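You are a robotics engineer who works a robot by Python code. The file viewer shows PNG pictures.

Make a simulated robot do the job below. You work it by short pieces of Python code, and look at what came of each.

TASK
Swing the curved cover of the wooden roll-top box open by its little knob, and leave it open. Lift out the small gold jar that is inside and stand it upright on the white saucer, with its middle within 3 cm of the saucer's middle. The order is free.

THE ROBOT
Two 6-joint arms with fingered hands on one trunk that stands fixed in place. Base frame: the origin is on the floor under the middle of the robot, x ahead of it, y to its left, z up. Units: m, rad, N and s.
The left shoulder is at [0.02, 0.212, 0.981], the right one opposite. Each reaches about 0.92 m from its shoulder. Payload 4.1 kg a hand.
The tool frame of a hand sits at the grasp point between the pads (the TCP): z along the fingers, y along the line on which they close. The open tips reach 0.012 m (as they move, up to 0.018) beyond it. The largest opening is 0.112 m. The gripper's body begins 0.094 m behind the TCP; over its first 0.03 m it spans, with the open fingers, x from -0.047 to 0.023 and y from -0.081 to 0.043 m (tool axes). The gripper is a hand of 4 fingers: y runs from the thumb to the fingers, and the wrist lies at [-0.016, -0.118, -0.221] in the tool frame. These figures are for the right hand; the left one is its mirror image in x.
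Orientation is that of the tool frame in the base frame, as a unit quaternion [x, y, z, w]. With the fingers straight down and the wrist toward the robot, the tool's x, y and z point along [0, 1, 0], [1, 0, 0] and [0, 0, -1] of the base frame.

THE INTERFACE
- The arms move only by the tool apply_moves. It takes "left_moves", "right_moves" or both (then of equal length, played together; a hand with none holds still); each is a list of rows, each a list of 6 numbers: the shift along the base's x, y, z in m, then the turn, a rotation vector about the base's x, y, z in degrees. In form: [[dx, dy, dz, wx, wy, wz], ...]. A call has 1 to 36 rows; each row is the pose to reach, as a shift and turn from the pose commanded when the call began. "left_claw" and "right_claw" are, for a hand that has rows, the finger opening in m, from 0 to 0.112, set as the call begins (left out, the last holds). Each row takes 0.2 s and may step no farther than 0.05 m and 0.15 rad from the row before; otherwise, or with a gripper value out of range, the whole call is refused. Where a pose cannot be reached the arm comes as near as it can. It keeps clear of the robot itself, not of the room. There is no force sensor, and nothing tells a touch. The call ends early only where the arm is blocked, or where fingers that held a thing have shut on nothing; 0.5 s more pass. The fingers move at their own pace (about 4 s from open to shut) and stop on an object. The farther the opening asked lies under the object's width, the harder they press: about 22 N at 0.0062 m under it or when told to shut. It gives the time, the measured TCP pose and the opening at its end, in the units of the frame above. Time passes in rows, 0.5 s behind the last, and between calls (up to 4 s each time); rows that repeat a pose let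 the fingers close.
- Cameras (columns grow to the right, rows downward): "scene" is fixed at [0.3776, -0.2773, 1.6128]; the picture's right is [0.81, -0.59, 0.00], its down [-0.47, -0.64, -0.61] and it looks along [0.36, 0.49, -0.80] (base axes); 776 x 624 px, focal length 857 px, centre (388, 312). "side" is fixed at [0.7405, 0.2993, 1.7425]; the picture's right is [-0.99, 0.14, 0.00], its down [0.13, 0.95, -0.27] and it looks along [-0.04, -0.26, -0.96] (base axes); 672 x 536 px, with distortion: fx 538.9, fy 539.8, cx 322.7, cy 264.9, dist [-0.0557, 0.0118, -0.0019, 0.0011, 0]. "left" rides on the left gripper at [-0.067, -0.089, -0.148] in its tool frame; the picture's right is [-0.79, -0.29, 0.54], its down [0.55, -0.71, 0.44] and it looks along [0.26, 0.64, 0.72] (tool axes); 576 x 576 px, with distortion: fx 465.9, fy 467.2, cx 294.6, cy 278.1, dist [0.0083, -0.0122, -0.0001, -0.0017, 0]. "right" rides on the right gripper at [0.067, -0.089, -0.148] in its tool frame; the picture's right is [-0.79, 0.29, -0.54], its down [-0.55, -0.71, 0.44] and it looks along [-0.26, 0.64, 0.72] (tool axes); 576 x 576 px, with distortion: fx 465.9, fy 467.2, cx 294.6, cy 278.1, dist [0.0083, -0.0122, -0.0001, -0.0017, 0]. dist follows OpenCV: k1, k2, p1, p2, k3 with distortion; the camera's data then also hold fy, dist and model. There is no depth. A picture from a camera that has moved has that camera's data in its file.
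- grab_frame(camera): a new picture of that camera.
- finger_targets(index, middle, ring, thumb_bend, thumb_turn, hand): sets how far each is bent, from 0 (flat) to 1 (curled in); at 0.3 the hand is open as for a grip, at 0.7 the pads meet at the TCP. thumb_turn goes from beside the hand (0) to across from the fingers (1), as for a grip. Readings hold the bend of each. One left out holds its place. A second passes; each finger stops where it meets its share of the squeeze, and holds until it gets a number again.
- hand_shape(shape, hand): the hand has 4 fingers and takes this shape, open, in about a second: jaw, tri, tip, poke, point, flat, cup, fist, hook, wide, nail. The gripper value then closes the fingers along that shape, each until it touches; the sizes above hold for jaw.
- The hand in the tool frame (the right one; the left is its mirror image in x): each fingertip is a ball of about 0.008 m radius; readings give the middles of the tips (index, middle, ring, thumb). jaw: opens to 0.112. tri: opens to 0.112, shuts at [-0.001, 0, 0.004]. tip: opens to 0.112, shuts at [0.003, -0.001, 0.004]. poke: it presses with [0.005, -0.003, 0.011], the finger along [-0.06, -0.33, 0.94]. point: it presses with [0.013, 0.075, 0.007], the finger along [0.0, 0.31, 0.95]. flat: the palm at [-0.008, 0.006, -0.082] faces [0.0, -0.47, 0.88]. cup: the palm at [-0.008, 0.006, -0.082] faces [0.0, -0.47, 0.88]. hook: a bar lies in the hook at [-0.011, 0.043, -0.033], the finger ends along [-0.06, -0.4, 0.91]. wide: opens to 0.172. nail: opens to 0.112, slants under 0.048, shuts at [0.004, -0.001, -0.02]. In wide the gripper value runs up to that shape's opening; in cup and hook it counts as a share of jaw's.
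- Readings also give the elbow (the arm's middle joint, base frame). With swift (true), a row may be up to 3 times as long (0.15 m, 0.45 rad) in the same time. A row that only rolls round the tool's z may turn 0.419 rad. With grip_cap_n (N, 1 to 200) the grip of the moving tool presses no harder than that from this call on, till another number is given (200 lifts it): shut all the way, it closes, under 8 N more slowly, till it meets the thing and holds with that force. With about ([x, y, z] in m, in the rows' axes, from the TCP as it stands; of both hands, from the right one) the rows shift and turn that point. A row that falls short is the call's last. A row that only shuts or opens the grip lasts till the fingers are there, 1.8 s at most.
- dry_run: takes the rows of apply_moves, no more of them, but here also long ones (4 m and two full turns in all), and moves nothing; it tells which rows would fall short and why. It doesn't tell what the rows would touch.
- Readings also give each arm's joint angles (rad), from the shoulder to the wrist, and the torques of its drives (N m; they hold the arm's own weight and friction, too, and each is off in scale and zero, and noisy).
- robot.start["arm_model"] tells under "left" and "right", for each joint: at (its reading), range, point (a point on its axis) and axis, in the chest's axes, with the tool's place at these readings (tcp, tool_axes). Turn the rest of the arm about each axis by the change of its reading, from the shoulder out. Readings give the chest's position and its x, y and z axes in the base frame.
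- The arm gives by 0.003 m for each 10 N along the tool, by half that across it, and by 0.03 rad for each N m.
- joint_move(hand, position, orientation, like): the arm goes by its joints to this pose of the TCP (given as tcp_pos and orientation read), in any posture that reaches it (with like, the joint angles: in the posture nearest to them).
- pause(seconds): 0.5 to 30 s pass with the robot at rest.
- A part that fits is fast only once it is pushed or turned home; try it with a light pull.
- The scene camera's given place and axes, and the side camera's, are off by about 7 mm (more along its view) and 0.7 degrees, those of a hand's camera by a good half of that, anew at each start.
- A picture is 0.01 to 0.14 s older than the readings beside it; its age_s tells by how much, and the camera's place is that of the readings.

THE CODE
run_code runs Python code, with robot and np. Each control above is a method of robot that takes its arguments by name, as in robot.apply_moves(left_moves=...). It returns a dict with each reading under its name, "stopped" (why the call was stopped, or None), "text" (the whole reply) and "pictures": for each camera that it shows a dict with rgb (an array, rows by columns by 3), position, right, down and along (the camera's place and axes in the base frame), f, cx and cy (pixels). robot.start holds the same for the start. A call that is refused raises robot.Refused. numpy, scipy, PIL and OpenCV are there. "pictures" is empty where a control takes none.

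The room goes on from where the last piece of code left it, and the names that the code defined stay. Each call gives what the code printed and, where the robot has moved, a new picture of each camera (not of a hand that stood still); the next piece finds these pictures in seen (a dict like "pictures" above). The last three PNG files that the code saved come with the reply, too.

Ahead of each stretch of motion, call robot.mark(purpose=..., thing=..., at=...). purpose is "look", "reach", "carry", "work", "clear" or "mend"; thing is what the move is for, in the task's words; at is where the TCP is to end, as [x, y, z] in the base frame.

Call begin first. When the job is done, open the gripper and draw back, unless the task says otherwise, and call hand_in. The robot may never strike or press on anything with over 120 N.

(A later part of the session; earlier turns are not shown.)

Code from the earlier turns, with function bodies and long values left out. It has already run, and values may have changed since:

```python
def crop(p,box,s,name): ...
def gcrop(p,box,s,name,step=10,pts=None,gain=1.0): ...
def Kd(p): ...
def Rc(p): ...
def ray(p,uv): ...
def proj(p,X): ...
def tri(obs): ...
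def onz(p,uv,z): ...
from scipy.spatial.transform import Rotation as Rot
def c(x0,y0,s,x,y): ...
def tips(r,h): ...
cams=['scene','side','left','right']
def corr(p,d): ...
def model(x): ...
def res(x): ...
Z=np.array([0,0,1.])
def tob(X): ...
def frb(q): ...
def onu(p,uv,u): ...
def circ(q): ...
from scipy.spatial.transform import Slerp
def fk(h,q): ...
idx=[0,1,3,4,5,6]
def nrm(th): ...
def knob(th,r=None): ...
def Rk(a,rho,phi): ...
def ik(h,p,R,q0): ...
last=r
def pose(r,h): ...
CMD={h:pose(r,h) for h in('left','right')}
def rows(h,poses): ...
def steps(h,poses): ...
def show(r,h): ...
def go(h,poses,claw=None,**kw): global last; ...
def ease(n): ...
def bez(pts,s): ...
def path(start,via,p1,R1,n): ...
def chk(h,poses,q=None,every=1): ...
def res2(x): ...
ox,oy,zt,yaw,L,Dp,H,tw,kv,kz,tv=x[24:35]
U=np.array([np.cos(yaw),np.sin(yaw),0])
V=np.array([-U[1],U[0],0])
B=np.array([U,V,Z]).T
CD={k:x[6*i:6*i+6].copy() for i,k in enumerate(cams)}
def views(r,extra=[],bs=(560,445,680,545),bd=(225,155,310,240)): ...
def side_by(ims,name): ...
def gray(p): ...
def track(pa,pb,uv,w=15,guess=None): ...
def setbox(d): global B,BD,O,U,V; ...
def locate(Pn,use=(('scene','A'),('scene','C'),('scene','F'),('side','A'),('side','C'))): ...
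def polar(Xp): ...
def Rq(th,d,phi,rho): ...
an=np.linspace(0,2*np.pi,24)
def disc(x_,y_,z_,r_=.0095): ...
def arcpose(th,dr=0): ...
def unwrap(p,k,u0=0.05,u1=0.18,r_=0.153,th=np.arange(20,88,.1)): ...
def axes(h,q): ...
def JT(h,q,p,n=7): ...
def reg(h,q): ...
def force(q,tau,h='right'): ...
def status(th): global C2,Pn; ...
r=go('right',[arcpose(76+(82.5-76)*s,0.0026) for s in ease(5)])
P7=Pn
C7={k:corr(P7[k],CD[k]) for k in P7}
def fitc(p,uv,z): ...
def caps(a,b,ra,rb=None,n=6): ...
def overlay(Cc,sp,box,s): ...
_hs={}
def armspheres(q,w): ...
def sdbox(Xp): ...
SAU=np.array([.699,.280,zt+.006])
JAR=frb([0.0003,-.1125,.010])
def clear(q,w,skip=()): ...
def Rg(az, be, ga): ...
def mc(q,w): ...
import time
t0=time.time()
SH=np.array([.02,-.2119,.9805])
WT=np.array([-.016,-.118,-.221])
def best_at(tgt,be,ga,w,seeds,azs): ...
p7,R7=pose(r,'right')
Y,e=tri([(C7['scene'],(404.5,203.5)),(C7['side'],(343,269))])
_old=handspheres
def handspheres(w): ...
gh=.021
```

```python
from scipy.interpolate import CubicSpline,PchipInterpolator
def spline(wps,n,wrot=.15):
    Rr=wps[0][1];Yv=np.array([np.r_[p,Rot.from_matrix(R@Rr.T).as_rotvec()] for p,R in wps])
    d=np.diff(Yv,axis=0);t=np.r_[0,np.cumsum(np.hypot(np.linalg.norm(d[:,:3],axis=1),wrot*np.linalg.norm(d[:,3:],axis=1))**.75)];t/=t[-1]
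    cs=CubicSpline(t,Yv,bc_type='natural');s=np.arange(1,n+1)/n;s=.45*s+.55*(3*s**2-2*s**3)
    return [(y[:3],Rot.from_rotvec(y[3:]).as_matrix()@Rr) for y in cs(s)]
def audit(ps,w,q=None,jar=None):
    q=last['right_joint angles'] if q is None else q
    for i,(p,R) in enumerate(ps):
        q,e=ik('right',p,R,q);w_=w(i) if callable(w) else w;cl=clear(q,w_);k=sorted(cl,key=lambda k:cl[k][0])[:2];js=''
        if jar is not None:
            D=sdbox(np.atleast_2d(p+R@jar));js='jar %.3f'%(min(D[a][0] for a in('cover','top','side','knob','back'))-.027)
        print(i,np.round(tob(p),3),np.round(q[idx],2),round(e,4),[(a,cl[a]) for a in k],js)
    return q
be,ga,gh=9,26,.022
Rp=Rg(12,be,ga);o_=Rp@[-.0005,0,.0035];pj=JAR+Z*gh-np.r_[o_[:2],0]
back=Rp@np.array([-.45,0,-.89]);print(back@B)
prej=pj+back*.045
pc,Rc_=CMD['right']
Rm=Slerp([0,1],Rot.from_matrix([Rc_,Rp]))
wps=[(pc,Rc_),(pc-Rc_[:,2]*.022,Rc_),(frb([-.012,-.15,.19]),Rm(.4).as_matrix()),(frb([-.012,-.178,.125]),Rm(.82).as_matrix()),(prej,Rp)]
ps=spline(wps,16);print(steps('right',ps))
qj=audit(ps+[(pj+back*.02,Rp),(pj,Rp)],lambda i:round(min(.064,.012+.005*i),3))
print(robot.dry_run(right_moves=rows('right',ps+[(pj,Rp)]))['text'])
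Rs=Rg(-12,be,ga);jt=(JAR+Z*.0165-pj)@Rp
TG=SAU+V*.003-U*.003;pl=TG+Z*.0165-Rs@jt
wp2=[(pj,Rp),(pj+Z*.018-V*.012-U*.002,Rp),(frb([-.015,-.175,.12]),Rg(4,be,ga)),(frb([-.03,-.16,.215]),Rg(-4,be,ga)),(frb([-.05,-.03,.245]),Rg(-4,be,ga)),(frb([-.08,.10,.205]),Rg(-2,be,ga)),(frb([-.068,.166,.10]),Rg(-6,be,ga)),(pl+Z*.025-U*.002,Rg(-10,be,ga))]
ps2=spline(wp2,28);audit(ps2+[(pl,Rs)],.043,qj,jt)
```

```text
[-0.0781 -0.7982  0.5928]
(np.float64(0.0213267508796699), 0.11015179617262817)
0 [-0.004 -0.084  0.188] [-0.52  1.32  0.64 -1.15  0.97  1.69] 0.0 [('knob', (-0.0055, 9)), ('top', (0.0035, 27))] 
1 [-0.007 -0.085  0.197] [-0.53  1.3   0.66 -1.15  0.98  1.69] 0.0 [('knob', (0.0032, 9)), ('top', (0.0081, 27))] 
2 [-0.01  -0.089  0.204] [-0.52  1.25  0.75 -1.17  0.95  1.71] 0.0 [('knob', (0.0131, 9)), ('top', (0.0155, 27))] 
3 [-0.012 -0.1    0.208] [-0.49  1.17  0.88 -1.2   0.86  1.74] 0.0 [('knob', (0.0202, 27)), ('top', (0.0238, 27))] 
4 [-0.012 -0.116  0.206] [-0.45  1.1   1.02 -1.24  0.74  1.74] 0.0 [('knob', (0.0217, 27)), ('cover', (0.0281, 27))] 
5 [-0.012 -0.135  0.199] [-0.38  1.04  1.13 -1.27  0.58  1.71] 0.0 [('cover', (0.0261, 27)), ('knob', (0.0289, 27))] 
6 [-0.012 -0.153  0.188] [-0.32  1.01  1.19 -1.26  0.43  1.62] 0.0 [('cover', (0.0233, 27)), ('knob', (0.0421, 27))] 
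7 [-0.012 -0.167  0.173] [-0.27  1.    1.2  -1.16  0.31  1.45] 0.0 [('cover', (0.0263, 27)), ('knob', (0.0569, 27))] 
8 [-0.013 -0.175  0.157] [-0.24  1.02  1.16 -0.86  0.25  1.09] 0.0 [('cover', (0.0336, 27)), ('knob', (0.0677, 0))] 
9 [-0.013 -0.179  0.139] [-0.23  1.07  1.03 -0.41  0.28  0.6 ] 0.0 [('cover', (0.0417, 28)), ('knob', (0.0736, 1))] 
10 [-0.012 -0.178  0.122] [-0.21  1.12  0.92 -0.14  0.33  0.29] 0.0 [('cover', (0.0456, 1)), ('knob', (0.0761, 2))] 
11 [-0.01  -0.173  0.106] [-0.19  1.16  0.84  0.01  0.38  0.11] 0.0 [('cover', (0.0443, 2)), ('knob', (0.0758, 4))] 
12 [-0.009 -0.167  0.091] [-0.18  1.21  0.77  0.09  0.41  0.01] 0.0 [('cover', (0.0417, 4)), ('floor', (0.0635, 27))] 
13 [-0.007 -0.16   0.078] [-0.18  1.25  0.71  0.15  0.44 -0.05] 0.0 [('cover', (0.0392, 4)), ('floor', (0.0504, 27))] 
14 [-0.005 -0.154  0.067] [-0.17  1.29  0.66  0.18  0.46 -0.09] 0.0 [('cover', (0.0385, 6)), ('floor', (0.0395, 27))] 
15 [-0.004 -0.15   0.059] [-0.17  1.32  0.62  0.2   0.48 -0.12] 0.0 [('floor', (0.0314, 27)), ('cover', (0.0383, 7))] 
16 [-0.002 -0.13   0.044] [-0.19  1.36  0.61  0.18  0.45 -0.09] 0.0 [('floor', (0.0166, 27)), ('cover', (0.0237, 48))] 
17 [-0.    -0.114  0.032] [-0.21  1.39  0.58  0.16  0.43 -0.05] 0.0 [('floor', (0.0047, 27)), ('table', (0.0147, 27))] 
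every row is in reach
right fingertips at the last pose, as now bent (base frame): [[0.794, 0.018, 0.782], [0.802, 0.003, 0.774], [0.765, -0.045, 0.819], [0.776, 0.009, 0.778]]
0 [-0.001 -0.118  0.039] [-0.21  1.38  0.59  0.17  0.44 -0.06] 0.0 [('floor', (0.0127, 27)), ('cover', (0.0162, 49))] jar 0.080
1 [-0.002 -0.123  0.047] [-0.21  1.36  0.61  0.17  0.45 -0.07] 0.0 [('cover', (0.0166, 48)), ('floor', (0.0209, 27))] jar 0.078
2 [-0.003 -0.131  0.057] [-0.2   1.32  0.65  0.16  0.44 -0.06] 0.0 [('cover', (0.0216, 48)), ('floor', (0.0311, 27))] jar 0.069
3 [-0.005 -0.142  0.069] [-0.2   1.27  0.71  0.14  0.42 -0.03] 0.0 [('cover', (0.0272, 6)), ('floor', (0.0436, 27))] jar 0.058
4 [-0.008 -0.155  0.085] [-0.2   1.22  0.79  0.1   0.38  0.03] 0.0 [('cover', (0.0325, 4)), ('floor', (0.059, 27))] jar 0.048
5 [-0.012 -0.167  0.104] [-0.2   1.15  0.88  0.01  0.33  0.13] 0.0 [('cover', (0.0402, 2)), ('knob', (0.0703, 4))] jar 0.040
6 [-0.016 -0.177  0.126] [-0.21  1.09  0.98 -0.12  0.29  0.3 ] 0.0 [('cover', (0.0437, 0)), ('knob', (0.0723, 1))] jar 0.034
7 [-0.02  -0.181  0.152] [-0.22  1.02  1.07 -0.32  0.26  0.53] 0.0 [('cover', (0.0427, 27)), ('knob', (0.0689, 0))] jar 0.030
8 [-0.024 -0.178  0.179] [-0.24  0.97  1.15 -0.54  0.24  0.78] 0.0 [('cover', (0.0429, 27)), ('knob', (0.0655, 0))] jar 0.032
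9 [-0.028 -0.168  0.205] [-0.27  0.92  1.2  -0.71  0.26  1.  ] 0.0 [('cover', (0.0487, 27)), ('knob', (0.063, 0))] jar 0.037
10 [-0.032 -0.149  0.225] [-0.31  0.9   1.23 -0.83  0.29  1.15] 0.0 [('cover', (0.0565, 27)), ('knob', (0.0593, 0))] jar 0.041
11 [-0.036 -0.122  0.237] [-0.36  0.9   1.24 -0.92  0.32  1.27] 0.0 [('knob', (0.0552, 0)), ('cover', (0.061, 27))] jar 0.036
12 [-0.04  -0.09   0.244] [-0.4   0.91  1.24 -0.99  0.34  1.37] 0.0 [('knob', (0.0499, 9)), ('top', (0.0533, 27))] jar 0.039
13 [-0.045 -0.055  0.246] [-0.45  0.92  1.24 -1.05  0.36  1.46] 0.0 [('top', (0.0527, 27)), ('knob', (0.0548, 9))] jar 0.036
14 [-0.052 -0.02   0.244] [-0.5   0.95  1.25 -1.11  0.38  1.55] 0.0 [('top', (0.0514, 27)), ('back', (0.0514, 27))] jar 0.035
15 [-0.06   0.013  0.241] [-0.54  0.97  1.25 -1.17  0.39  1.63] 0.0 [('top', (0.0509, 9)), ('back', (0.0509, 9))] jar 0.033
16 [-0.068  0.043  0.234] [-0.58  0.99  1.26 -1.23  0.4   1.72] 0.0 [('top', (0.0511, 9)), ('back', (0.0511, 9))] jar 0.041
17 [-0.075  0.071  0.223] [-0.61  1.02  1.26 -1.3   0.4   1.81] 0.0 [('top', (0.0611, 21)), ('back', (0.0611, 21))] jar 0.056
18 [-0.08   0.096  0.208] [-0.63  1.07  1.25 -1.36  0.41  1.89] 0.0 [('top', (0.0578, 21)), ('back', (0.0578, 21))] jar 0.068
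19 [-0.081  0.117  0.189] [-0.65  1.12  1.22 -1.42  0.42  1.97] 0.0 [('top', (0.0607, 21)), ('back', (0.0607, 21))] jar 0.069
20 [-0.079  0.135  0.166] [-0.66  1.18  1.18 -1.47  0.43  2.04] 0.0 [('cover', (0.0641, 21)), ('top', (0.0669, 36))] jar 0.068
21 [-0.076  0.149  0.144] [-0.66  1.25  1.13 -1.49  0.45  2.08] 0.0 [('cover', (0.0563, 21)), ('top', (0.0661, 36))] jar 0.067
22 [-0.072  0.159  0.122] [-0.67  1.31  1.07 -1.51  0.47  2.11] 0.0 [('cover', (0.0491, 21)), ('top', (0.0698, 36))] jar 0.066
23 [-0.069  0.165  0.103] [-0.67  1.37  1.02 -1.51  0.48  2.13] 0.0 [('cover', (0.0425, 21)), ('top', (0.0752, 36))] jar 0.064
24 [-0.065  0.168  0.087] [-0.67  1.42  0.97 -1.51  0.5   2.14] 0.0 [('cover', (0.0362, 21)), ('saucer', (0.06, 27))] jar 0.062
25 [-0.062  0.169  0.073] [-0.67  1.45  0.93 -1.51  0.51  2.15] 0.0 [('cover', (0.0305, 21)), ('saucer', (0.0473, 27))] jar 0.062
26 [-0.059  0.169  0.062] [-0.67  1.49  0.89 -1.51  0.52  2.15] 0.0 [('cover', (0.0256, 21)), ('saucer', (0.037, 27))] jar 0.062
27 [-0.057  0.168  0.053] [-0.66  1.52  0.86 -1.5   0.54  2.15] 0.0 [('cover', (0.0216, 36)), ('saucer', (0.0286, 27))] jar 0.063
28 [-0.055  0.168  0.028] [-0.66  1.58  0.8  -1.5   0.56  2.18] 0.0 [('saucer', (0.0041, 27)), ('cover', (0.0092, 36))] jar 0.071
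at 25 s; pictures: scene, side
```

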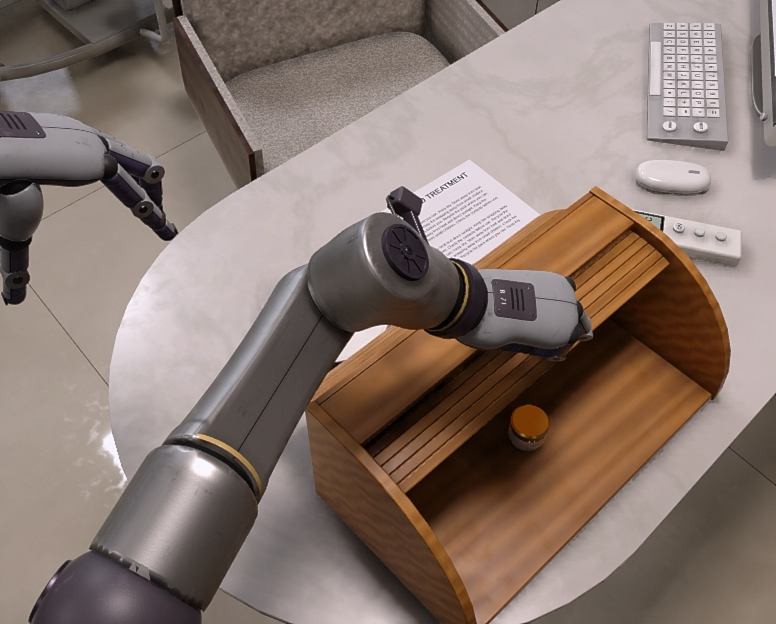

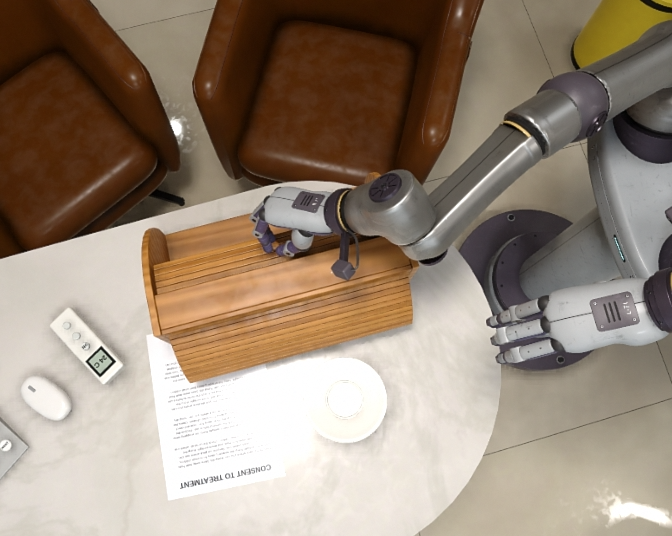

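```python
up=(pc-Rc_[:,2]*.022-V*.003,Rc_)
robot.mark(purpose='clear',thing='little knob of the roll-top cover',at=list(map(float,up[0])))
r=go('right',path(CMD['right'],[],up[0],up[1],4),claw=0.024)
assert not r['stopped']
t_,v=unwrap(r['pictures']['scene'] if 'scene' in r['pictures'] else robot.grab_frame(camera='scene')['pictures']['scene'],'scene',.13,.19,th=np.arange(50,88,.1));edge=t_[np.argmax(v>(v[:20].mean()+np.median(v[-150:]))/2)];print('edge',edge)
assert edge>67
wps=[CMD['right'],(frb([-.002,-.15,.192]),Rm(.38).as_matrix()),(frb([.002,-.178,.128]),Rm(.8).as_matrix()),(prej,Rp)]
ps=spline(wps,14);print(steps('right',ps));audit(ps,lambda i:round(min(.064,.026+.005*i),3))
t=robot.dry_run(right_moves=rows('right',ps))['text'];assert t.startswith('every row'),t
robot.mark(purpose='reach',thing='small gold jar',at=list(map(float,pj)))
r=go('right',ps,claw=0.064)
def jarpts(base,h=.032,r_=.0213):return np.vstack([base+np.c_[r_*np.cos(an),r_*np.sin(an),np.full(24,z_)] for z_ in(.002,h)])
def jviews(r,base,box=(170,280,400,480)):
    global Pn,Cn
    Pn={k:robot.grab_frame(camera=k)['pictures'][k] for k in cams};Cn={k:corr(Pn[k],CD[k]) for k in Pn}
    T=np.vstack([tips(r,'right'),jarpts(base)])
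    gcrop(Cn['right'],box,4,'a.png',20,pts=proj(Cn['right'],T),gain=1.4)
    m=proj(Cn['scene'],base)[0].astype(int);gcrop(Cn['scene'],(m[0]-70,m[1]-70,m[0]+70,m[1]+70),6,'b.png',20,pts=proj(Cn['scene'],T),gain=1.2)
jviews(r,JAR)
```

```text
t 25.8 stopped None tcp [0.7745 0.0323 0.9505] err [-0.0003  0.0005  0.0012] rot err [0.1219 0.0172 0.0116] w 0.025
 tips [[0.0081, 0.0202, 0.0044], [-0.0105, 0.0195, 0.004], [-0.027, -0.0211, -0.0457], [-0.0005, -0.0211, 0.0027]] [0.61, 0.62, 0.94, 0.61, 1.0]
 q [-0.52, 1.267, 0.0, 0.709, -1.159, 0.963, 1.7] tau [-8.49, -22.8, -0.35, -6.94, -1.43, -0.12, 0.09]
edge 68.70000000000027
(np.float64(0.01940977341003119), 0.09527800096180153)
0 [-0.008 -0.098  0.202] [-0.5   1.21  0.82 -1.19  0.89  1.72] 0.0 [('knob', (0.0137, 27)), ('top', (0.0184, 27))] 
1 [-0.007 -0.109  0.202] [-0.47  1.16  0.91 -1.21  0.81  1.72] 0.0 [('knob', (0.0133, 27)), ('cover', (0.0228, 27))] 
2 [-0.005 -0.122  0.201] [-0.43  1.11  0.98 -1.22  0.71  1.7 ] 0.0 [('knob', (0.0165, 27)), ('cover', (0.0244, 27))] 
3 [-0.004 -0.136  0.198] [-0.39  1.08  1.04 -1.21  0.61  1.64] 0.0 [('knob', (0.0237, 27)), ('cover', (0.0253, 27))] 
4 [-0.002 -0.15   0.192] [-0.34  1.05  1.08 -1.18  0.5   1.55] 0.0 [('cover', (0.0243, 27)), ('knob', (0.0337, 27))] 
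5 [-0.    -0.162  0.18 ] [-0.3   1.05  1.08 -1.07  0.4   1.38] 0.0 [('cover', (0.0241, 27)), ('knob', (0.0455, 27))] 
6 [ 0.001 -0.172  0.164] [-0.26  1.07  1.03 -0.82  0.33  1.07] 0.0 [('cover', (0.0287, 27)), ('knob', (0.0587, 27))] 
7 [ 0.002 -0.177  0.146] [-0.24  1.12  0.92 -0.44  0.35  0.64] 0.0 [('cover', (0.0377, 27)), ('knob', (0.0725, 27))] 
8 [ 0.002 -0.178  0.127] [-0.21  1.17  0.8  -0.17  0.4   0.33] 0.0 [('cover', (0.0451, 29)), ('knob', (0.0811, 2))] 
9 [ 0.001 -0.174  0.109] [-0.19  1.21  0.73 -0.02  0.44  0.15] 0.0 [('cover', (0.0449, 2)), ('knob', (0.0805, 3))] 
10 [-0.    -0.168  0.093] [-0.18  1.24  0.68  0.07  0.46  0.04] 0.0 [('cover', (0.0425, 3)), ('floor', (0.0653, 27))] 
11 [-0.001 -0.161  0.079] [-0.18  1.27  0.66  0.13  0.47 -0.03] 0.0 [('cover', (0.0395, 4)), ('floor', (0.0513, 27))] 
12 [-0.003 -0.154  0.067] [-0.17  1.3   0.64  0.17  0.48 -0.08] 0.0 [('cover', (0.0386, 6)), ('floor', (0.0398, 27))] 
13 [-0.004 -0.15   0.059] [-0.17  1.32  0.62  0.2   0.48 -0.12] 0.0 [('floor', (0.0314, 27)), ('cover', (0.0383, 7))] 
t 29.0 stopped None tcp [ 0.7889 -0.0256  0.8071] err [0.0011 0.0011 0.0005] rot err [ 0.1885  0.1341 -0.0195] w 0.0613
 tips [[0.0104, 0.0386, 0.0037], [-0.0108, 0.0404, 0.0042], [-0.0271, -0.0207, -0.0448], [-0.0005, -0.04, 0.0024]] [0.47, 0.47, 0.93, 0.5, 1.0]
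 q [-0.175, 1.321, 0.0, 0.607, 0.199, 0.489, -0.11] tau [-9.74, -23.88, -0.44, -6.75, -0.48, -0.75, 0.17]
at 29 s; pictures: scene, right, side, a.png, b.png
```

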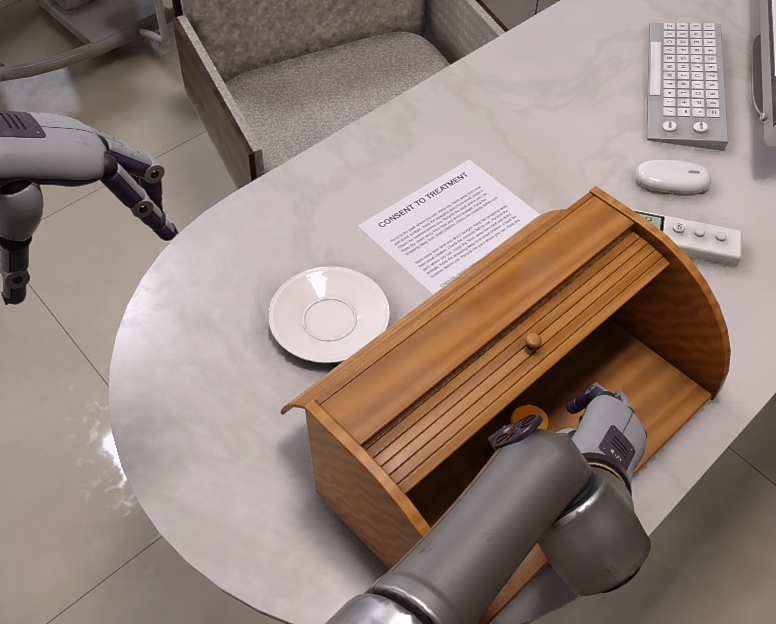

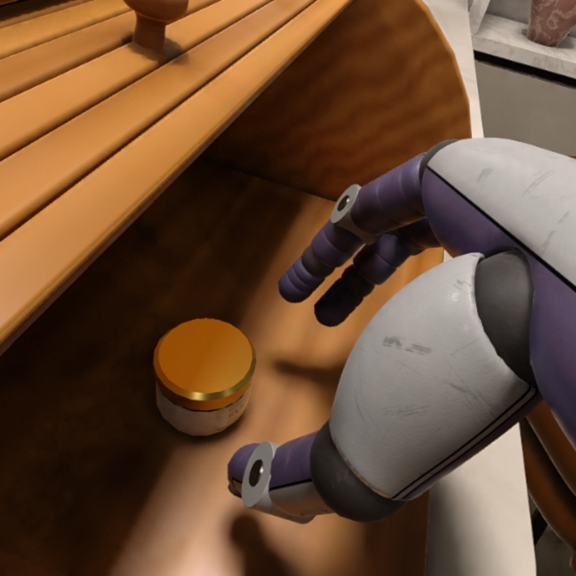

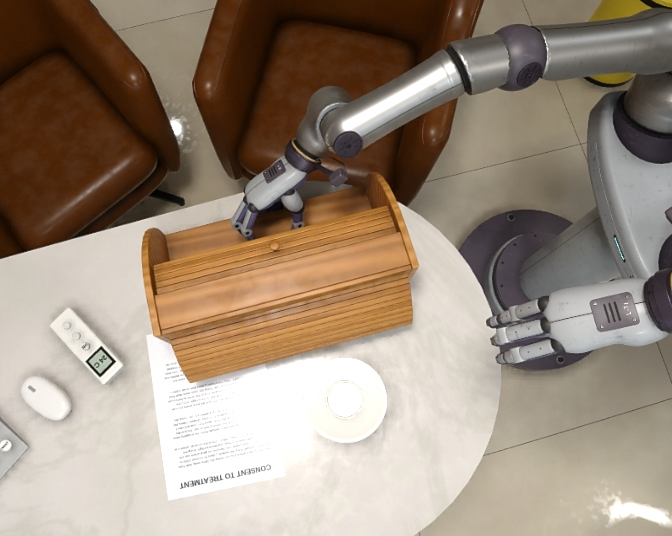

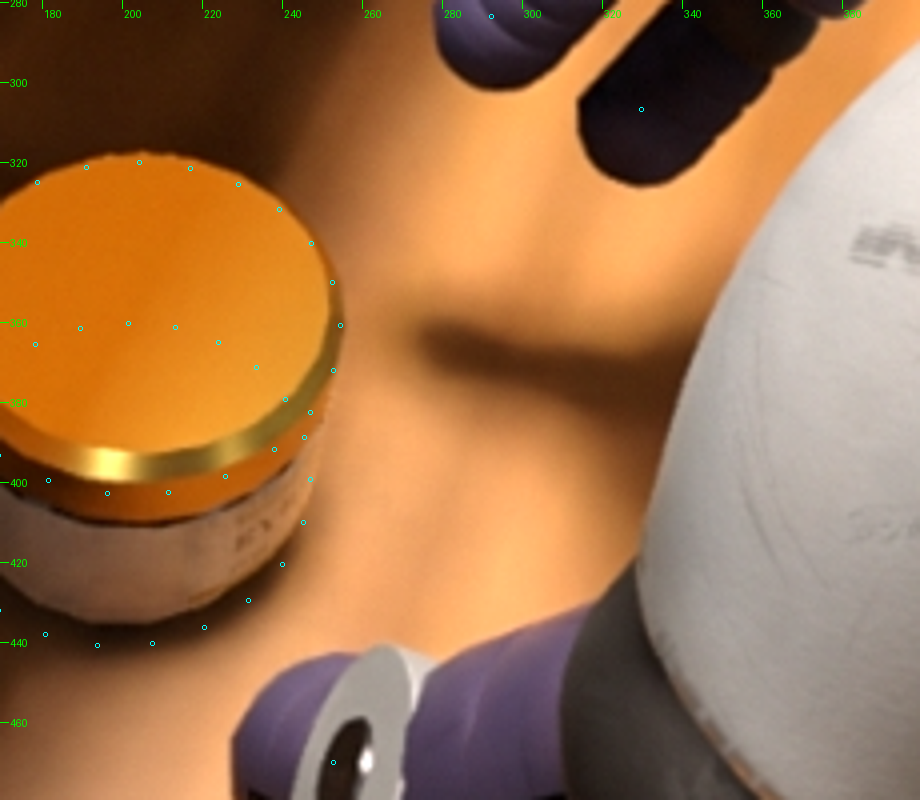

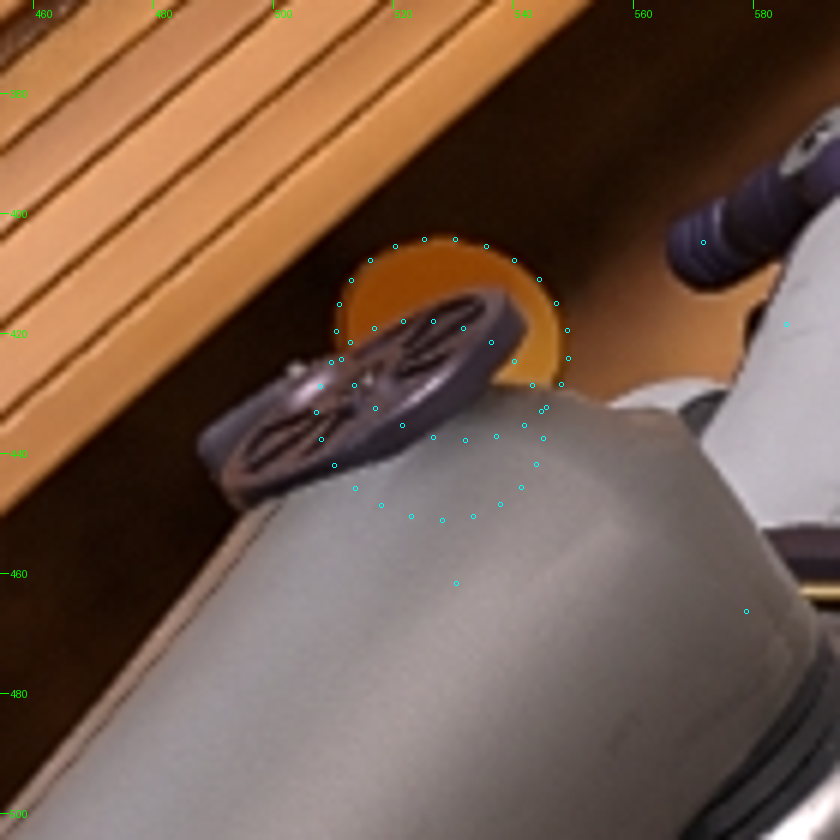

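```python
P8=Pn
print(fitc(Cn['right'],[(204,317.5),(153.5,360),(203,400),(255,358),(240,387),(240,329)],zt+.010+.032),JAR)
print([onu(Cn['right'],a,L/2-tw) for a in[(300,190),(250,174)]])
JAR=JAR+U*.001;pj=pj+U*.001
ps=path(CMD['right'],[],pj-[.0005,.0005,0],Rp,6)
t=robot.dry_run(right_moves=rows('right',ps))['text'];assert t.startswith('every row'),t
r=go('right',ps,claw=0.056)
jviews(r,JAR,(180,270,400,480));print(tob(tips(r,'right'))-tob(JAR));print(force(r['right_joint angles'],r['right_joint torques']))
```

```text
(array([0.7885, 0.0109, 0.7899]), np.float64(0.021219436605173874), np.float64(0.00029278704663790456)) [0.7869 0.0105 0.7579]
[array([ 0.2021, -0.1062,  0.009 ]), array([ 0.2021, -0.0641,  0.0094])]
t 30.5 stopped None tcp [0.7874 0.0086 0.7807] err [ 0.0003 -0.0004  0.0008] rot err [ 0.1739  0.157  -0.1047] w 0.056
 tips [[0.0086, 0.036, 0.0033], [-0.0102, 0.036, 0.0044], [-0.0271, -0.0207, -0.0448], [0.0, -0.0358, 0.0027]] [0.5, 0.5, 0.94, 0.5, 1.0]
 q [-0.211, 1.403, 0.0, 0.559, 0.154, 0.45, -0.045] tau [-9.33, -24.52, -0.43, -6.53, -0.42, -0.91, 0.07]
[[ 0.0347  0.0074  0.0287]
 [ 0.0361 -0.0089  0.0194]
 [-0.0249 -0.0463  0.0477]
 [-0.0359 -0.0009  0.0155]]
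[-1.2867 -1.4184  0.4945]
at 31 s; pictures: scene, right, side, a.png, b.png
```

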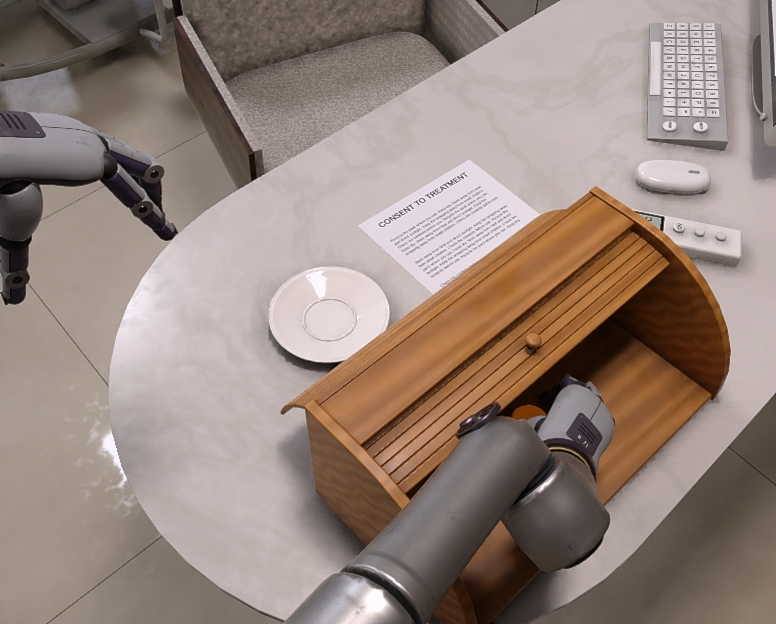

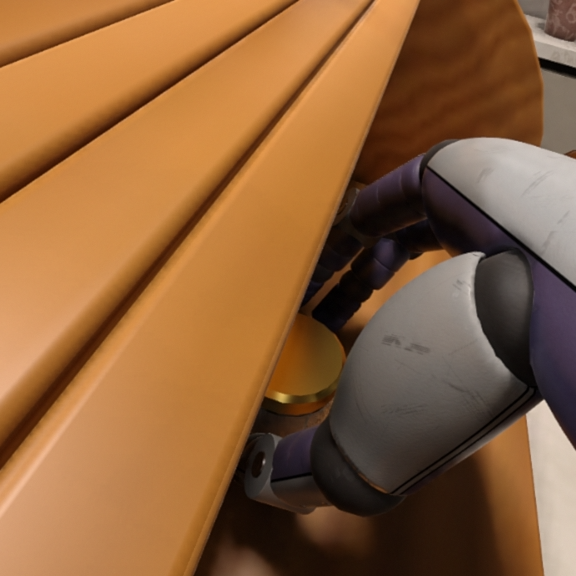

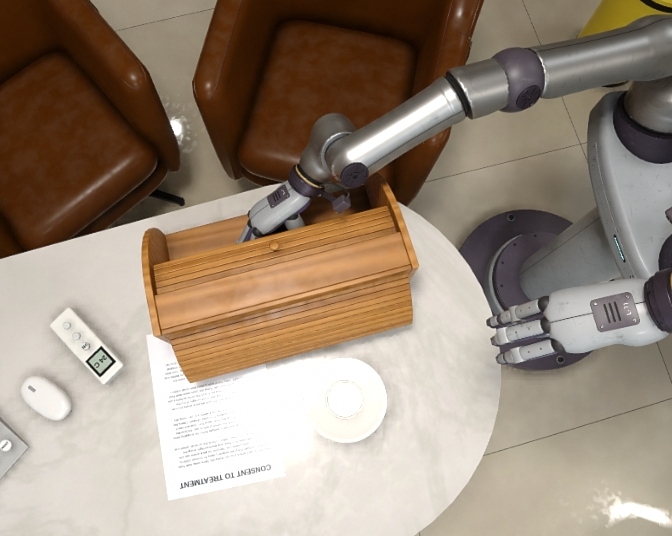

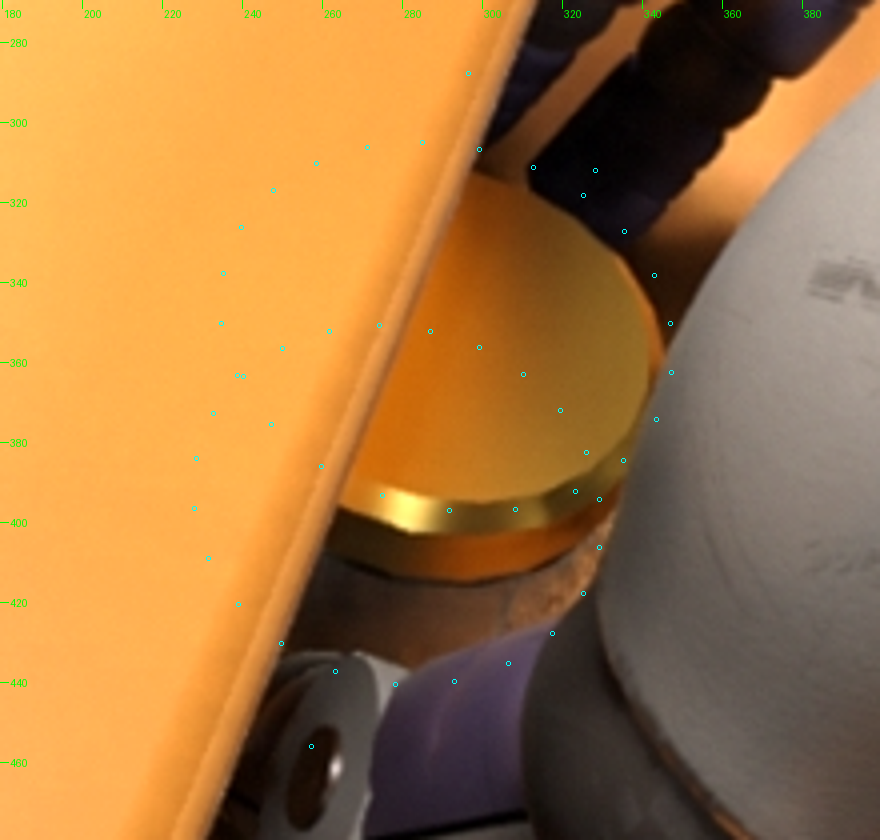

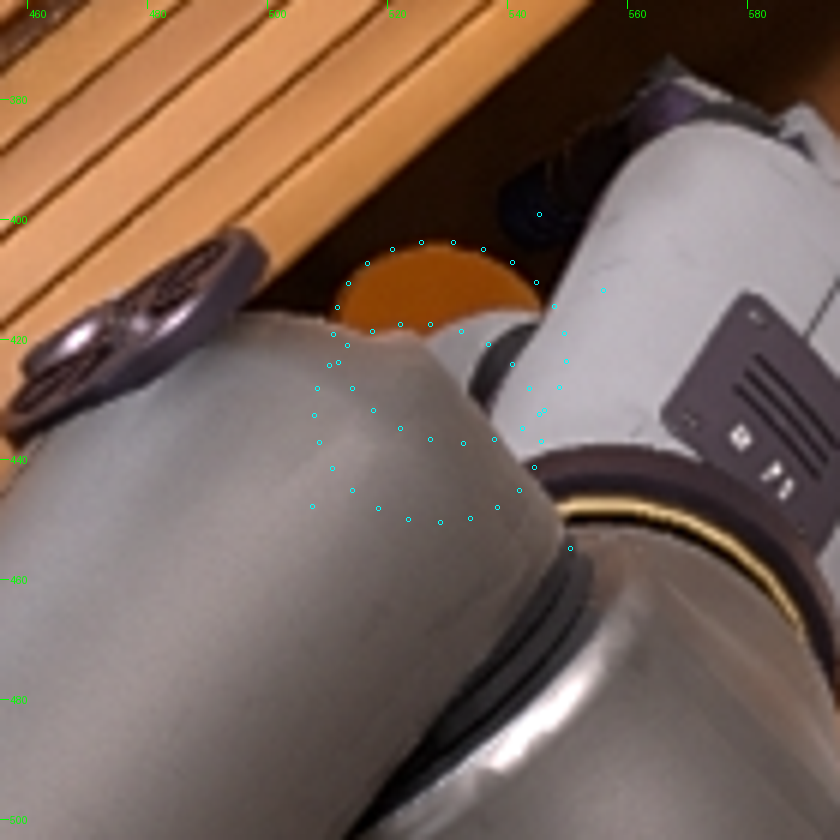

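```python
pq=CMD['right'][0]-Z*.0015-U*.001
r=go('right',[(pq,Rp)]*4,claw=0.0,grip_cap_n=9)
jviews(r,JAR,(180,270,400,480));print(tob(tips(r,'right'))-tob(JAR));print(force(r['right_joint angles'],r['right_joint torques']));r_j=r;P9=Pn
```

```text
t 31.8 stopped None tcp [0.7862 0.009  0.7796] err [0.0001 0.0001 0.0012] rot err [ 0.1739  0.157  -0.1047] w 0.0365
 tips [[0.0083, 0.0262, 0.0041], [-0.0109, 0.0235, 0.0034], [-0.0285, -0.0206, -0.047], [0.0004, -0.0286, 0.0035]] [0.57, 0.58, 0.94, 0.56, 1.0]
 q [-0.211, 1.395, 0.0, 0.581, 0.161, 0.436, -0.052] tau [-9.33, -23.37, -0.33, -6.35, -0.44, -0.85, 0.1]
[[ 0.024   0.008   0.0254]
 [ 0.0225 -0.0095  0.0171]
 [-0.0261 -0.048   0.0479]
 [-0.0298  0.0004  0.0148]]
[-0.6827 -0.8887 -0.6061]
at 32 s; pictures: scene, right, side, a.png, b.png
```

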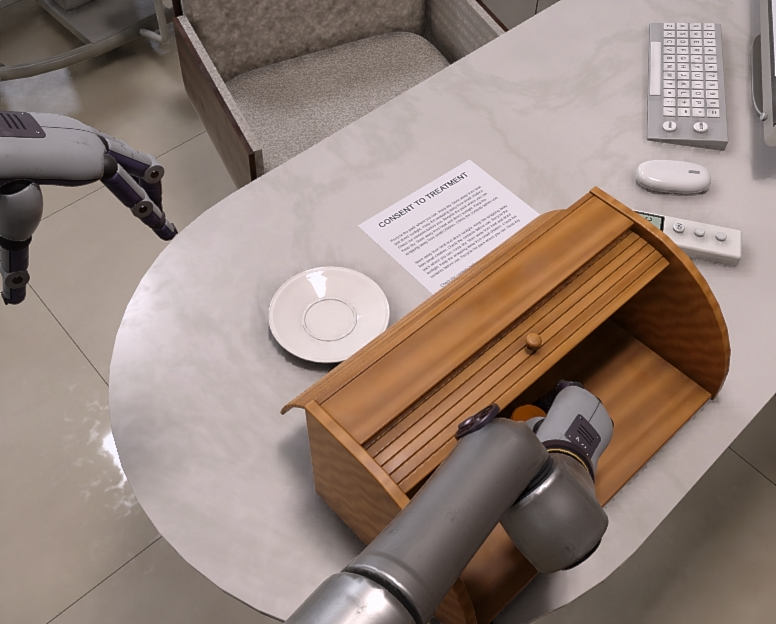

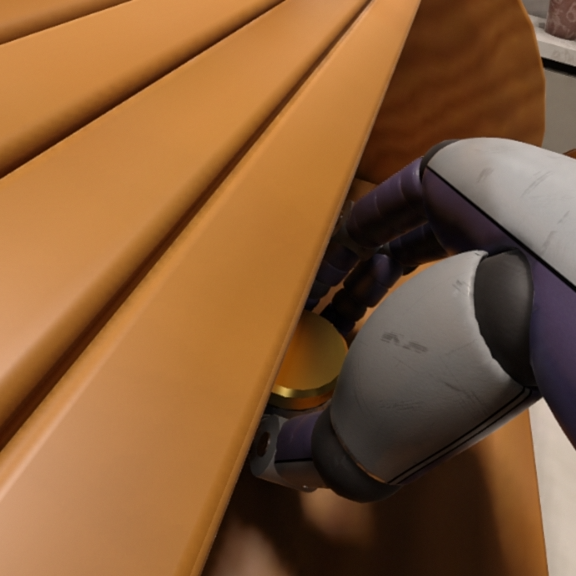

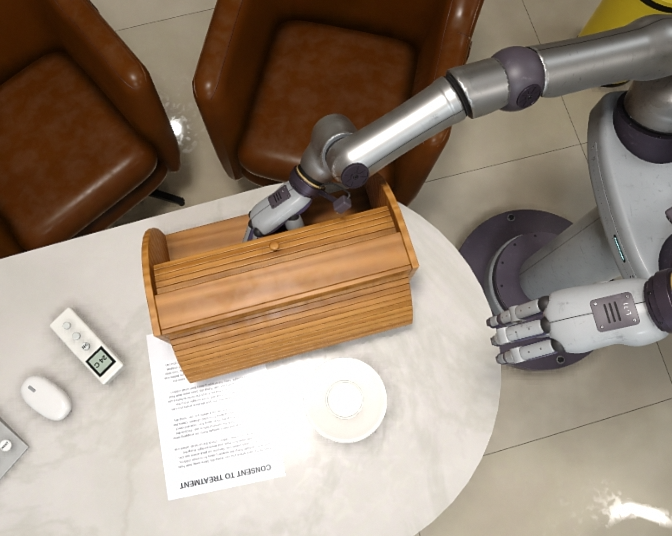

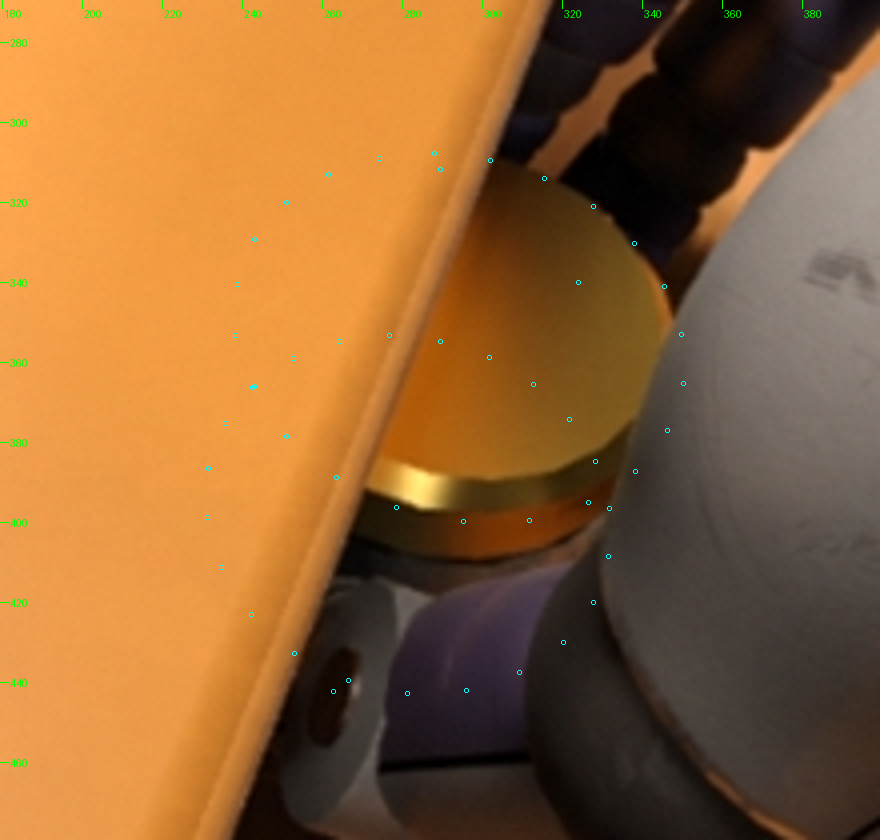

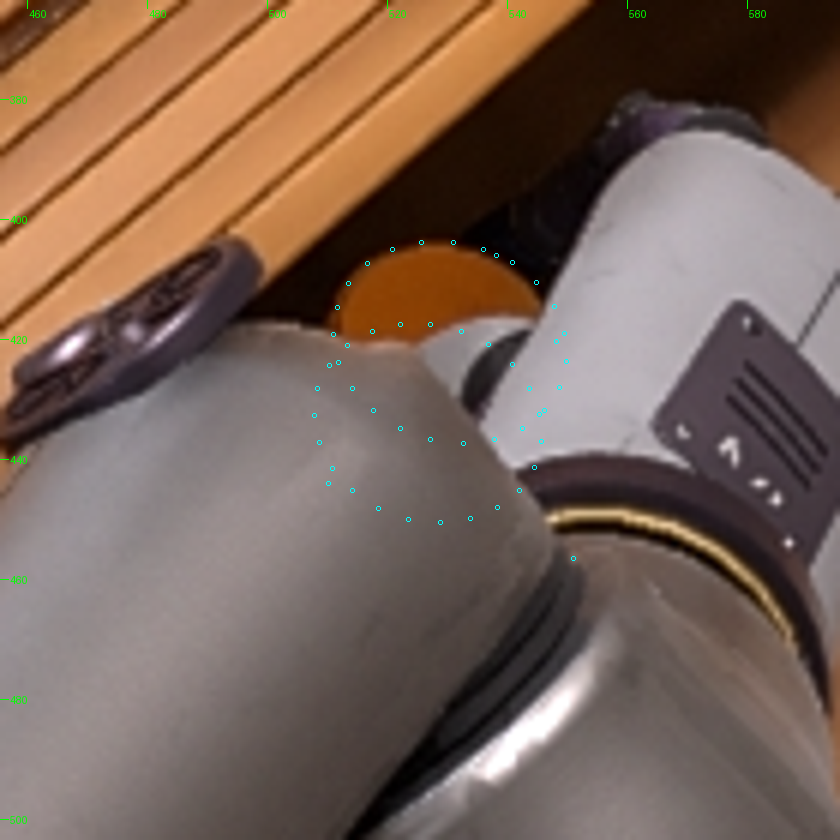

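```python
jt=(JAR-U*.001+Z*.0165-pose(r,'right')[0])@Rp;print(jt)
pl=TG+Z*.0165-Rs@jt
robot.mark(purpose='carry',thing='small gold jar, to the white saucer',at=list(map(float,pl)))
p0=CMD['right'][0]
ps=path(CMD['right'],[p0+Z*.022-V*.008],frb([-.002,-.147,.075]),Rg(9,be,ga),7)
audit(ps,.04,jar=jt)
t=robot.dry_run(right_moves=rows('right',ps))['text'];assert t.startswith('every row'),t
r=go('right',ps)
def jarbase(r):
    p,R=pose(r,'right');return p+R@jt-Z*.0165
jviews(r,jarbase(r),(180,270,400,480));print(force(r['right_joint angles'],r['right_joint torques']))
```

```text
[-0.0011  0.0002  0.0054]
0 [-0.001 -0.115  0.034] [-0.21  1.38  0.6   0.16  0.42 -0.05] 0.0 [('floor', (0.0081, 27)), ('cover', (0.0169, 50))] jar 0.077
1 [-0.001 -0.118  0.04 ] [-0.21  1.37  0.62  0.15  0.42 -0.04] 0.0 [('floor', (0.0144, 27)), ('cover', (0.016, 49))] jar 0.080
2 [-0.001 -0.123  0.048] [-0.21  1.34  0.65  0.13  0.41 -0.02] 0.0 [('cover', (0.0163, 48)), ('floor', (0.0226, 27))] jar 0.076
3 [-0.001 -0.13   0.057] [-0.21  1.32  0.67  0.12  0.41 -0.  ] 0.0 [('cover', (0.0204, 48)), ('floor', (0.0315, 27))] jar 0.068
4 [-0.002 -0.137  0.065] [-0.21  1.29  0.69  0.11  0.41  0.01] 0.0 [('cover', (0.0251, 7)), ('floor', (0.0397, 27))] jar 0.061
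5 [-0.002 -0.143  0.072] [-0.2   1.28  0.7   0.1   0.41  0.02] 0.0 [('cover', (0.0279, 6)), ('floor', (0.0461, 27))] jar 0.056
6 [-0.002 -0.147  0.075] [-0.2   1.27  0.71  0.1   0.41  0.02] 0.0 [('cover', (0.0299, 6)), ('floor', (0.0494, 27))] jar 0.054
t 33.5 stopped None tcp [ 0.7897 -0.0231  0.8239] err [0.0005 0.0009 0.001 ] rot err [0.2709 0.0219 0.2833] w 0.0352
 tips [[0.0077, 0.0243, 0.0043], [-0.0109, 0.0235, 0.0034], [-0.0277, -0.0245, -0.0633], [0.0002, -0.0263, 0.0027]] [0.57, 0.59, 1.0, 0.57, 1.0]
 q [-0.197, 1.271, 0.0, 0.7, 0.113, 0.421, 0.009] tau [-9.24, -23.16, -0.1, -6.98, -0.55, -0.84, 0.13]
[-1.4219 -1.4842  0.3803]
at 34 s; pictures: scene, right, side, a.png, b.png
```

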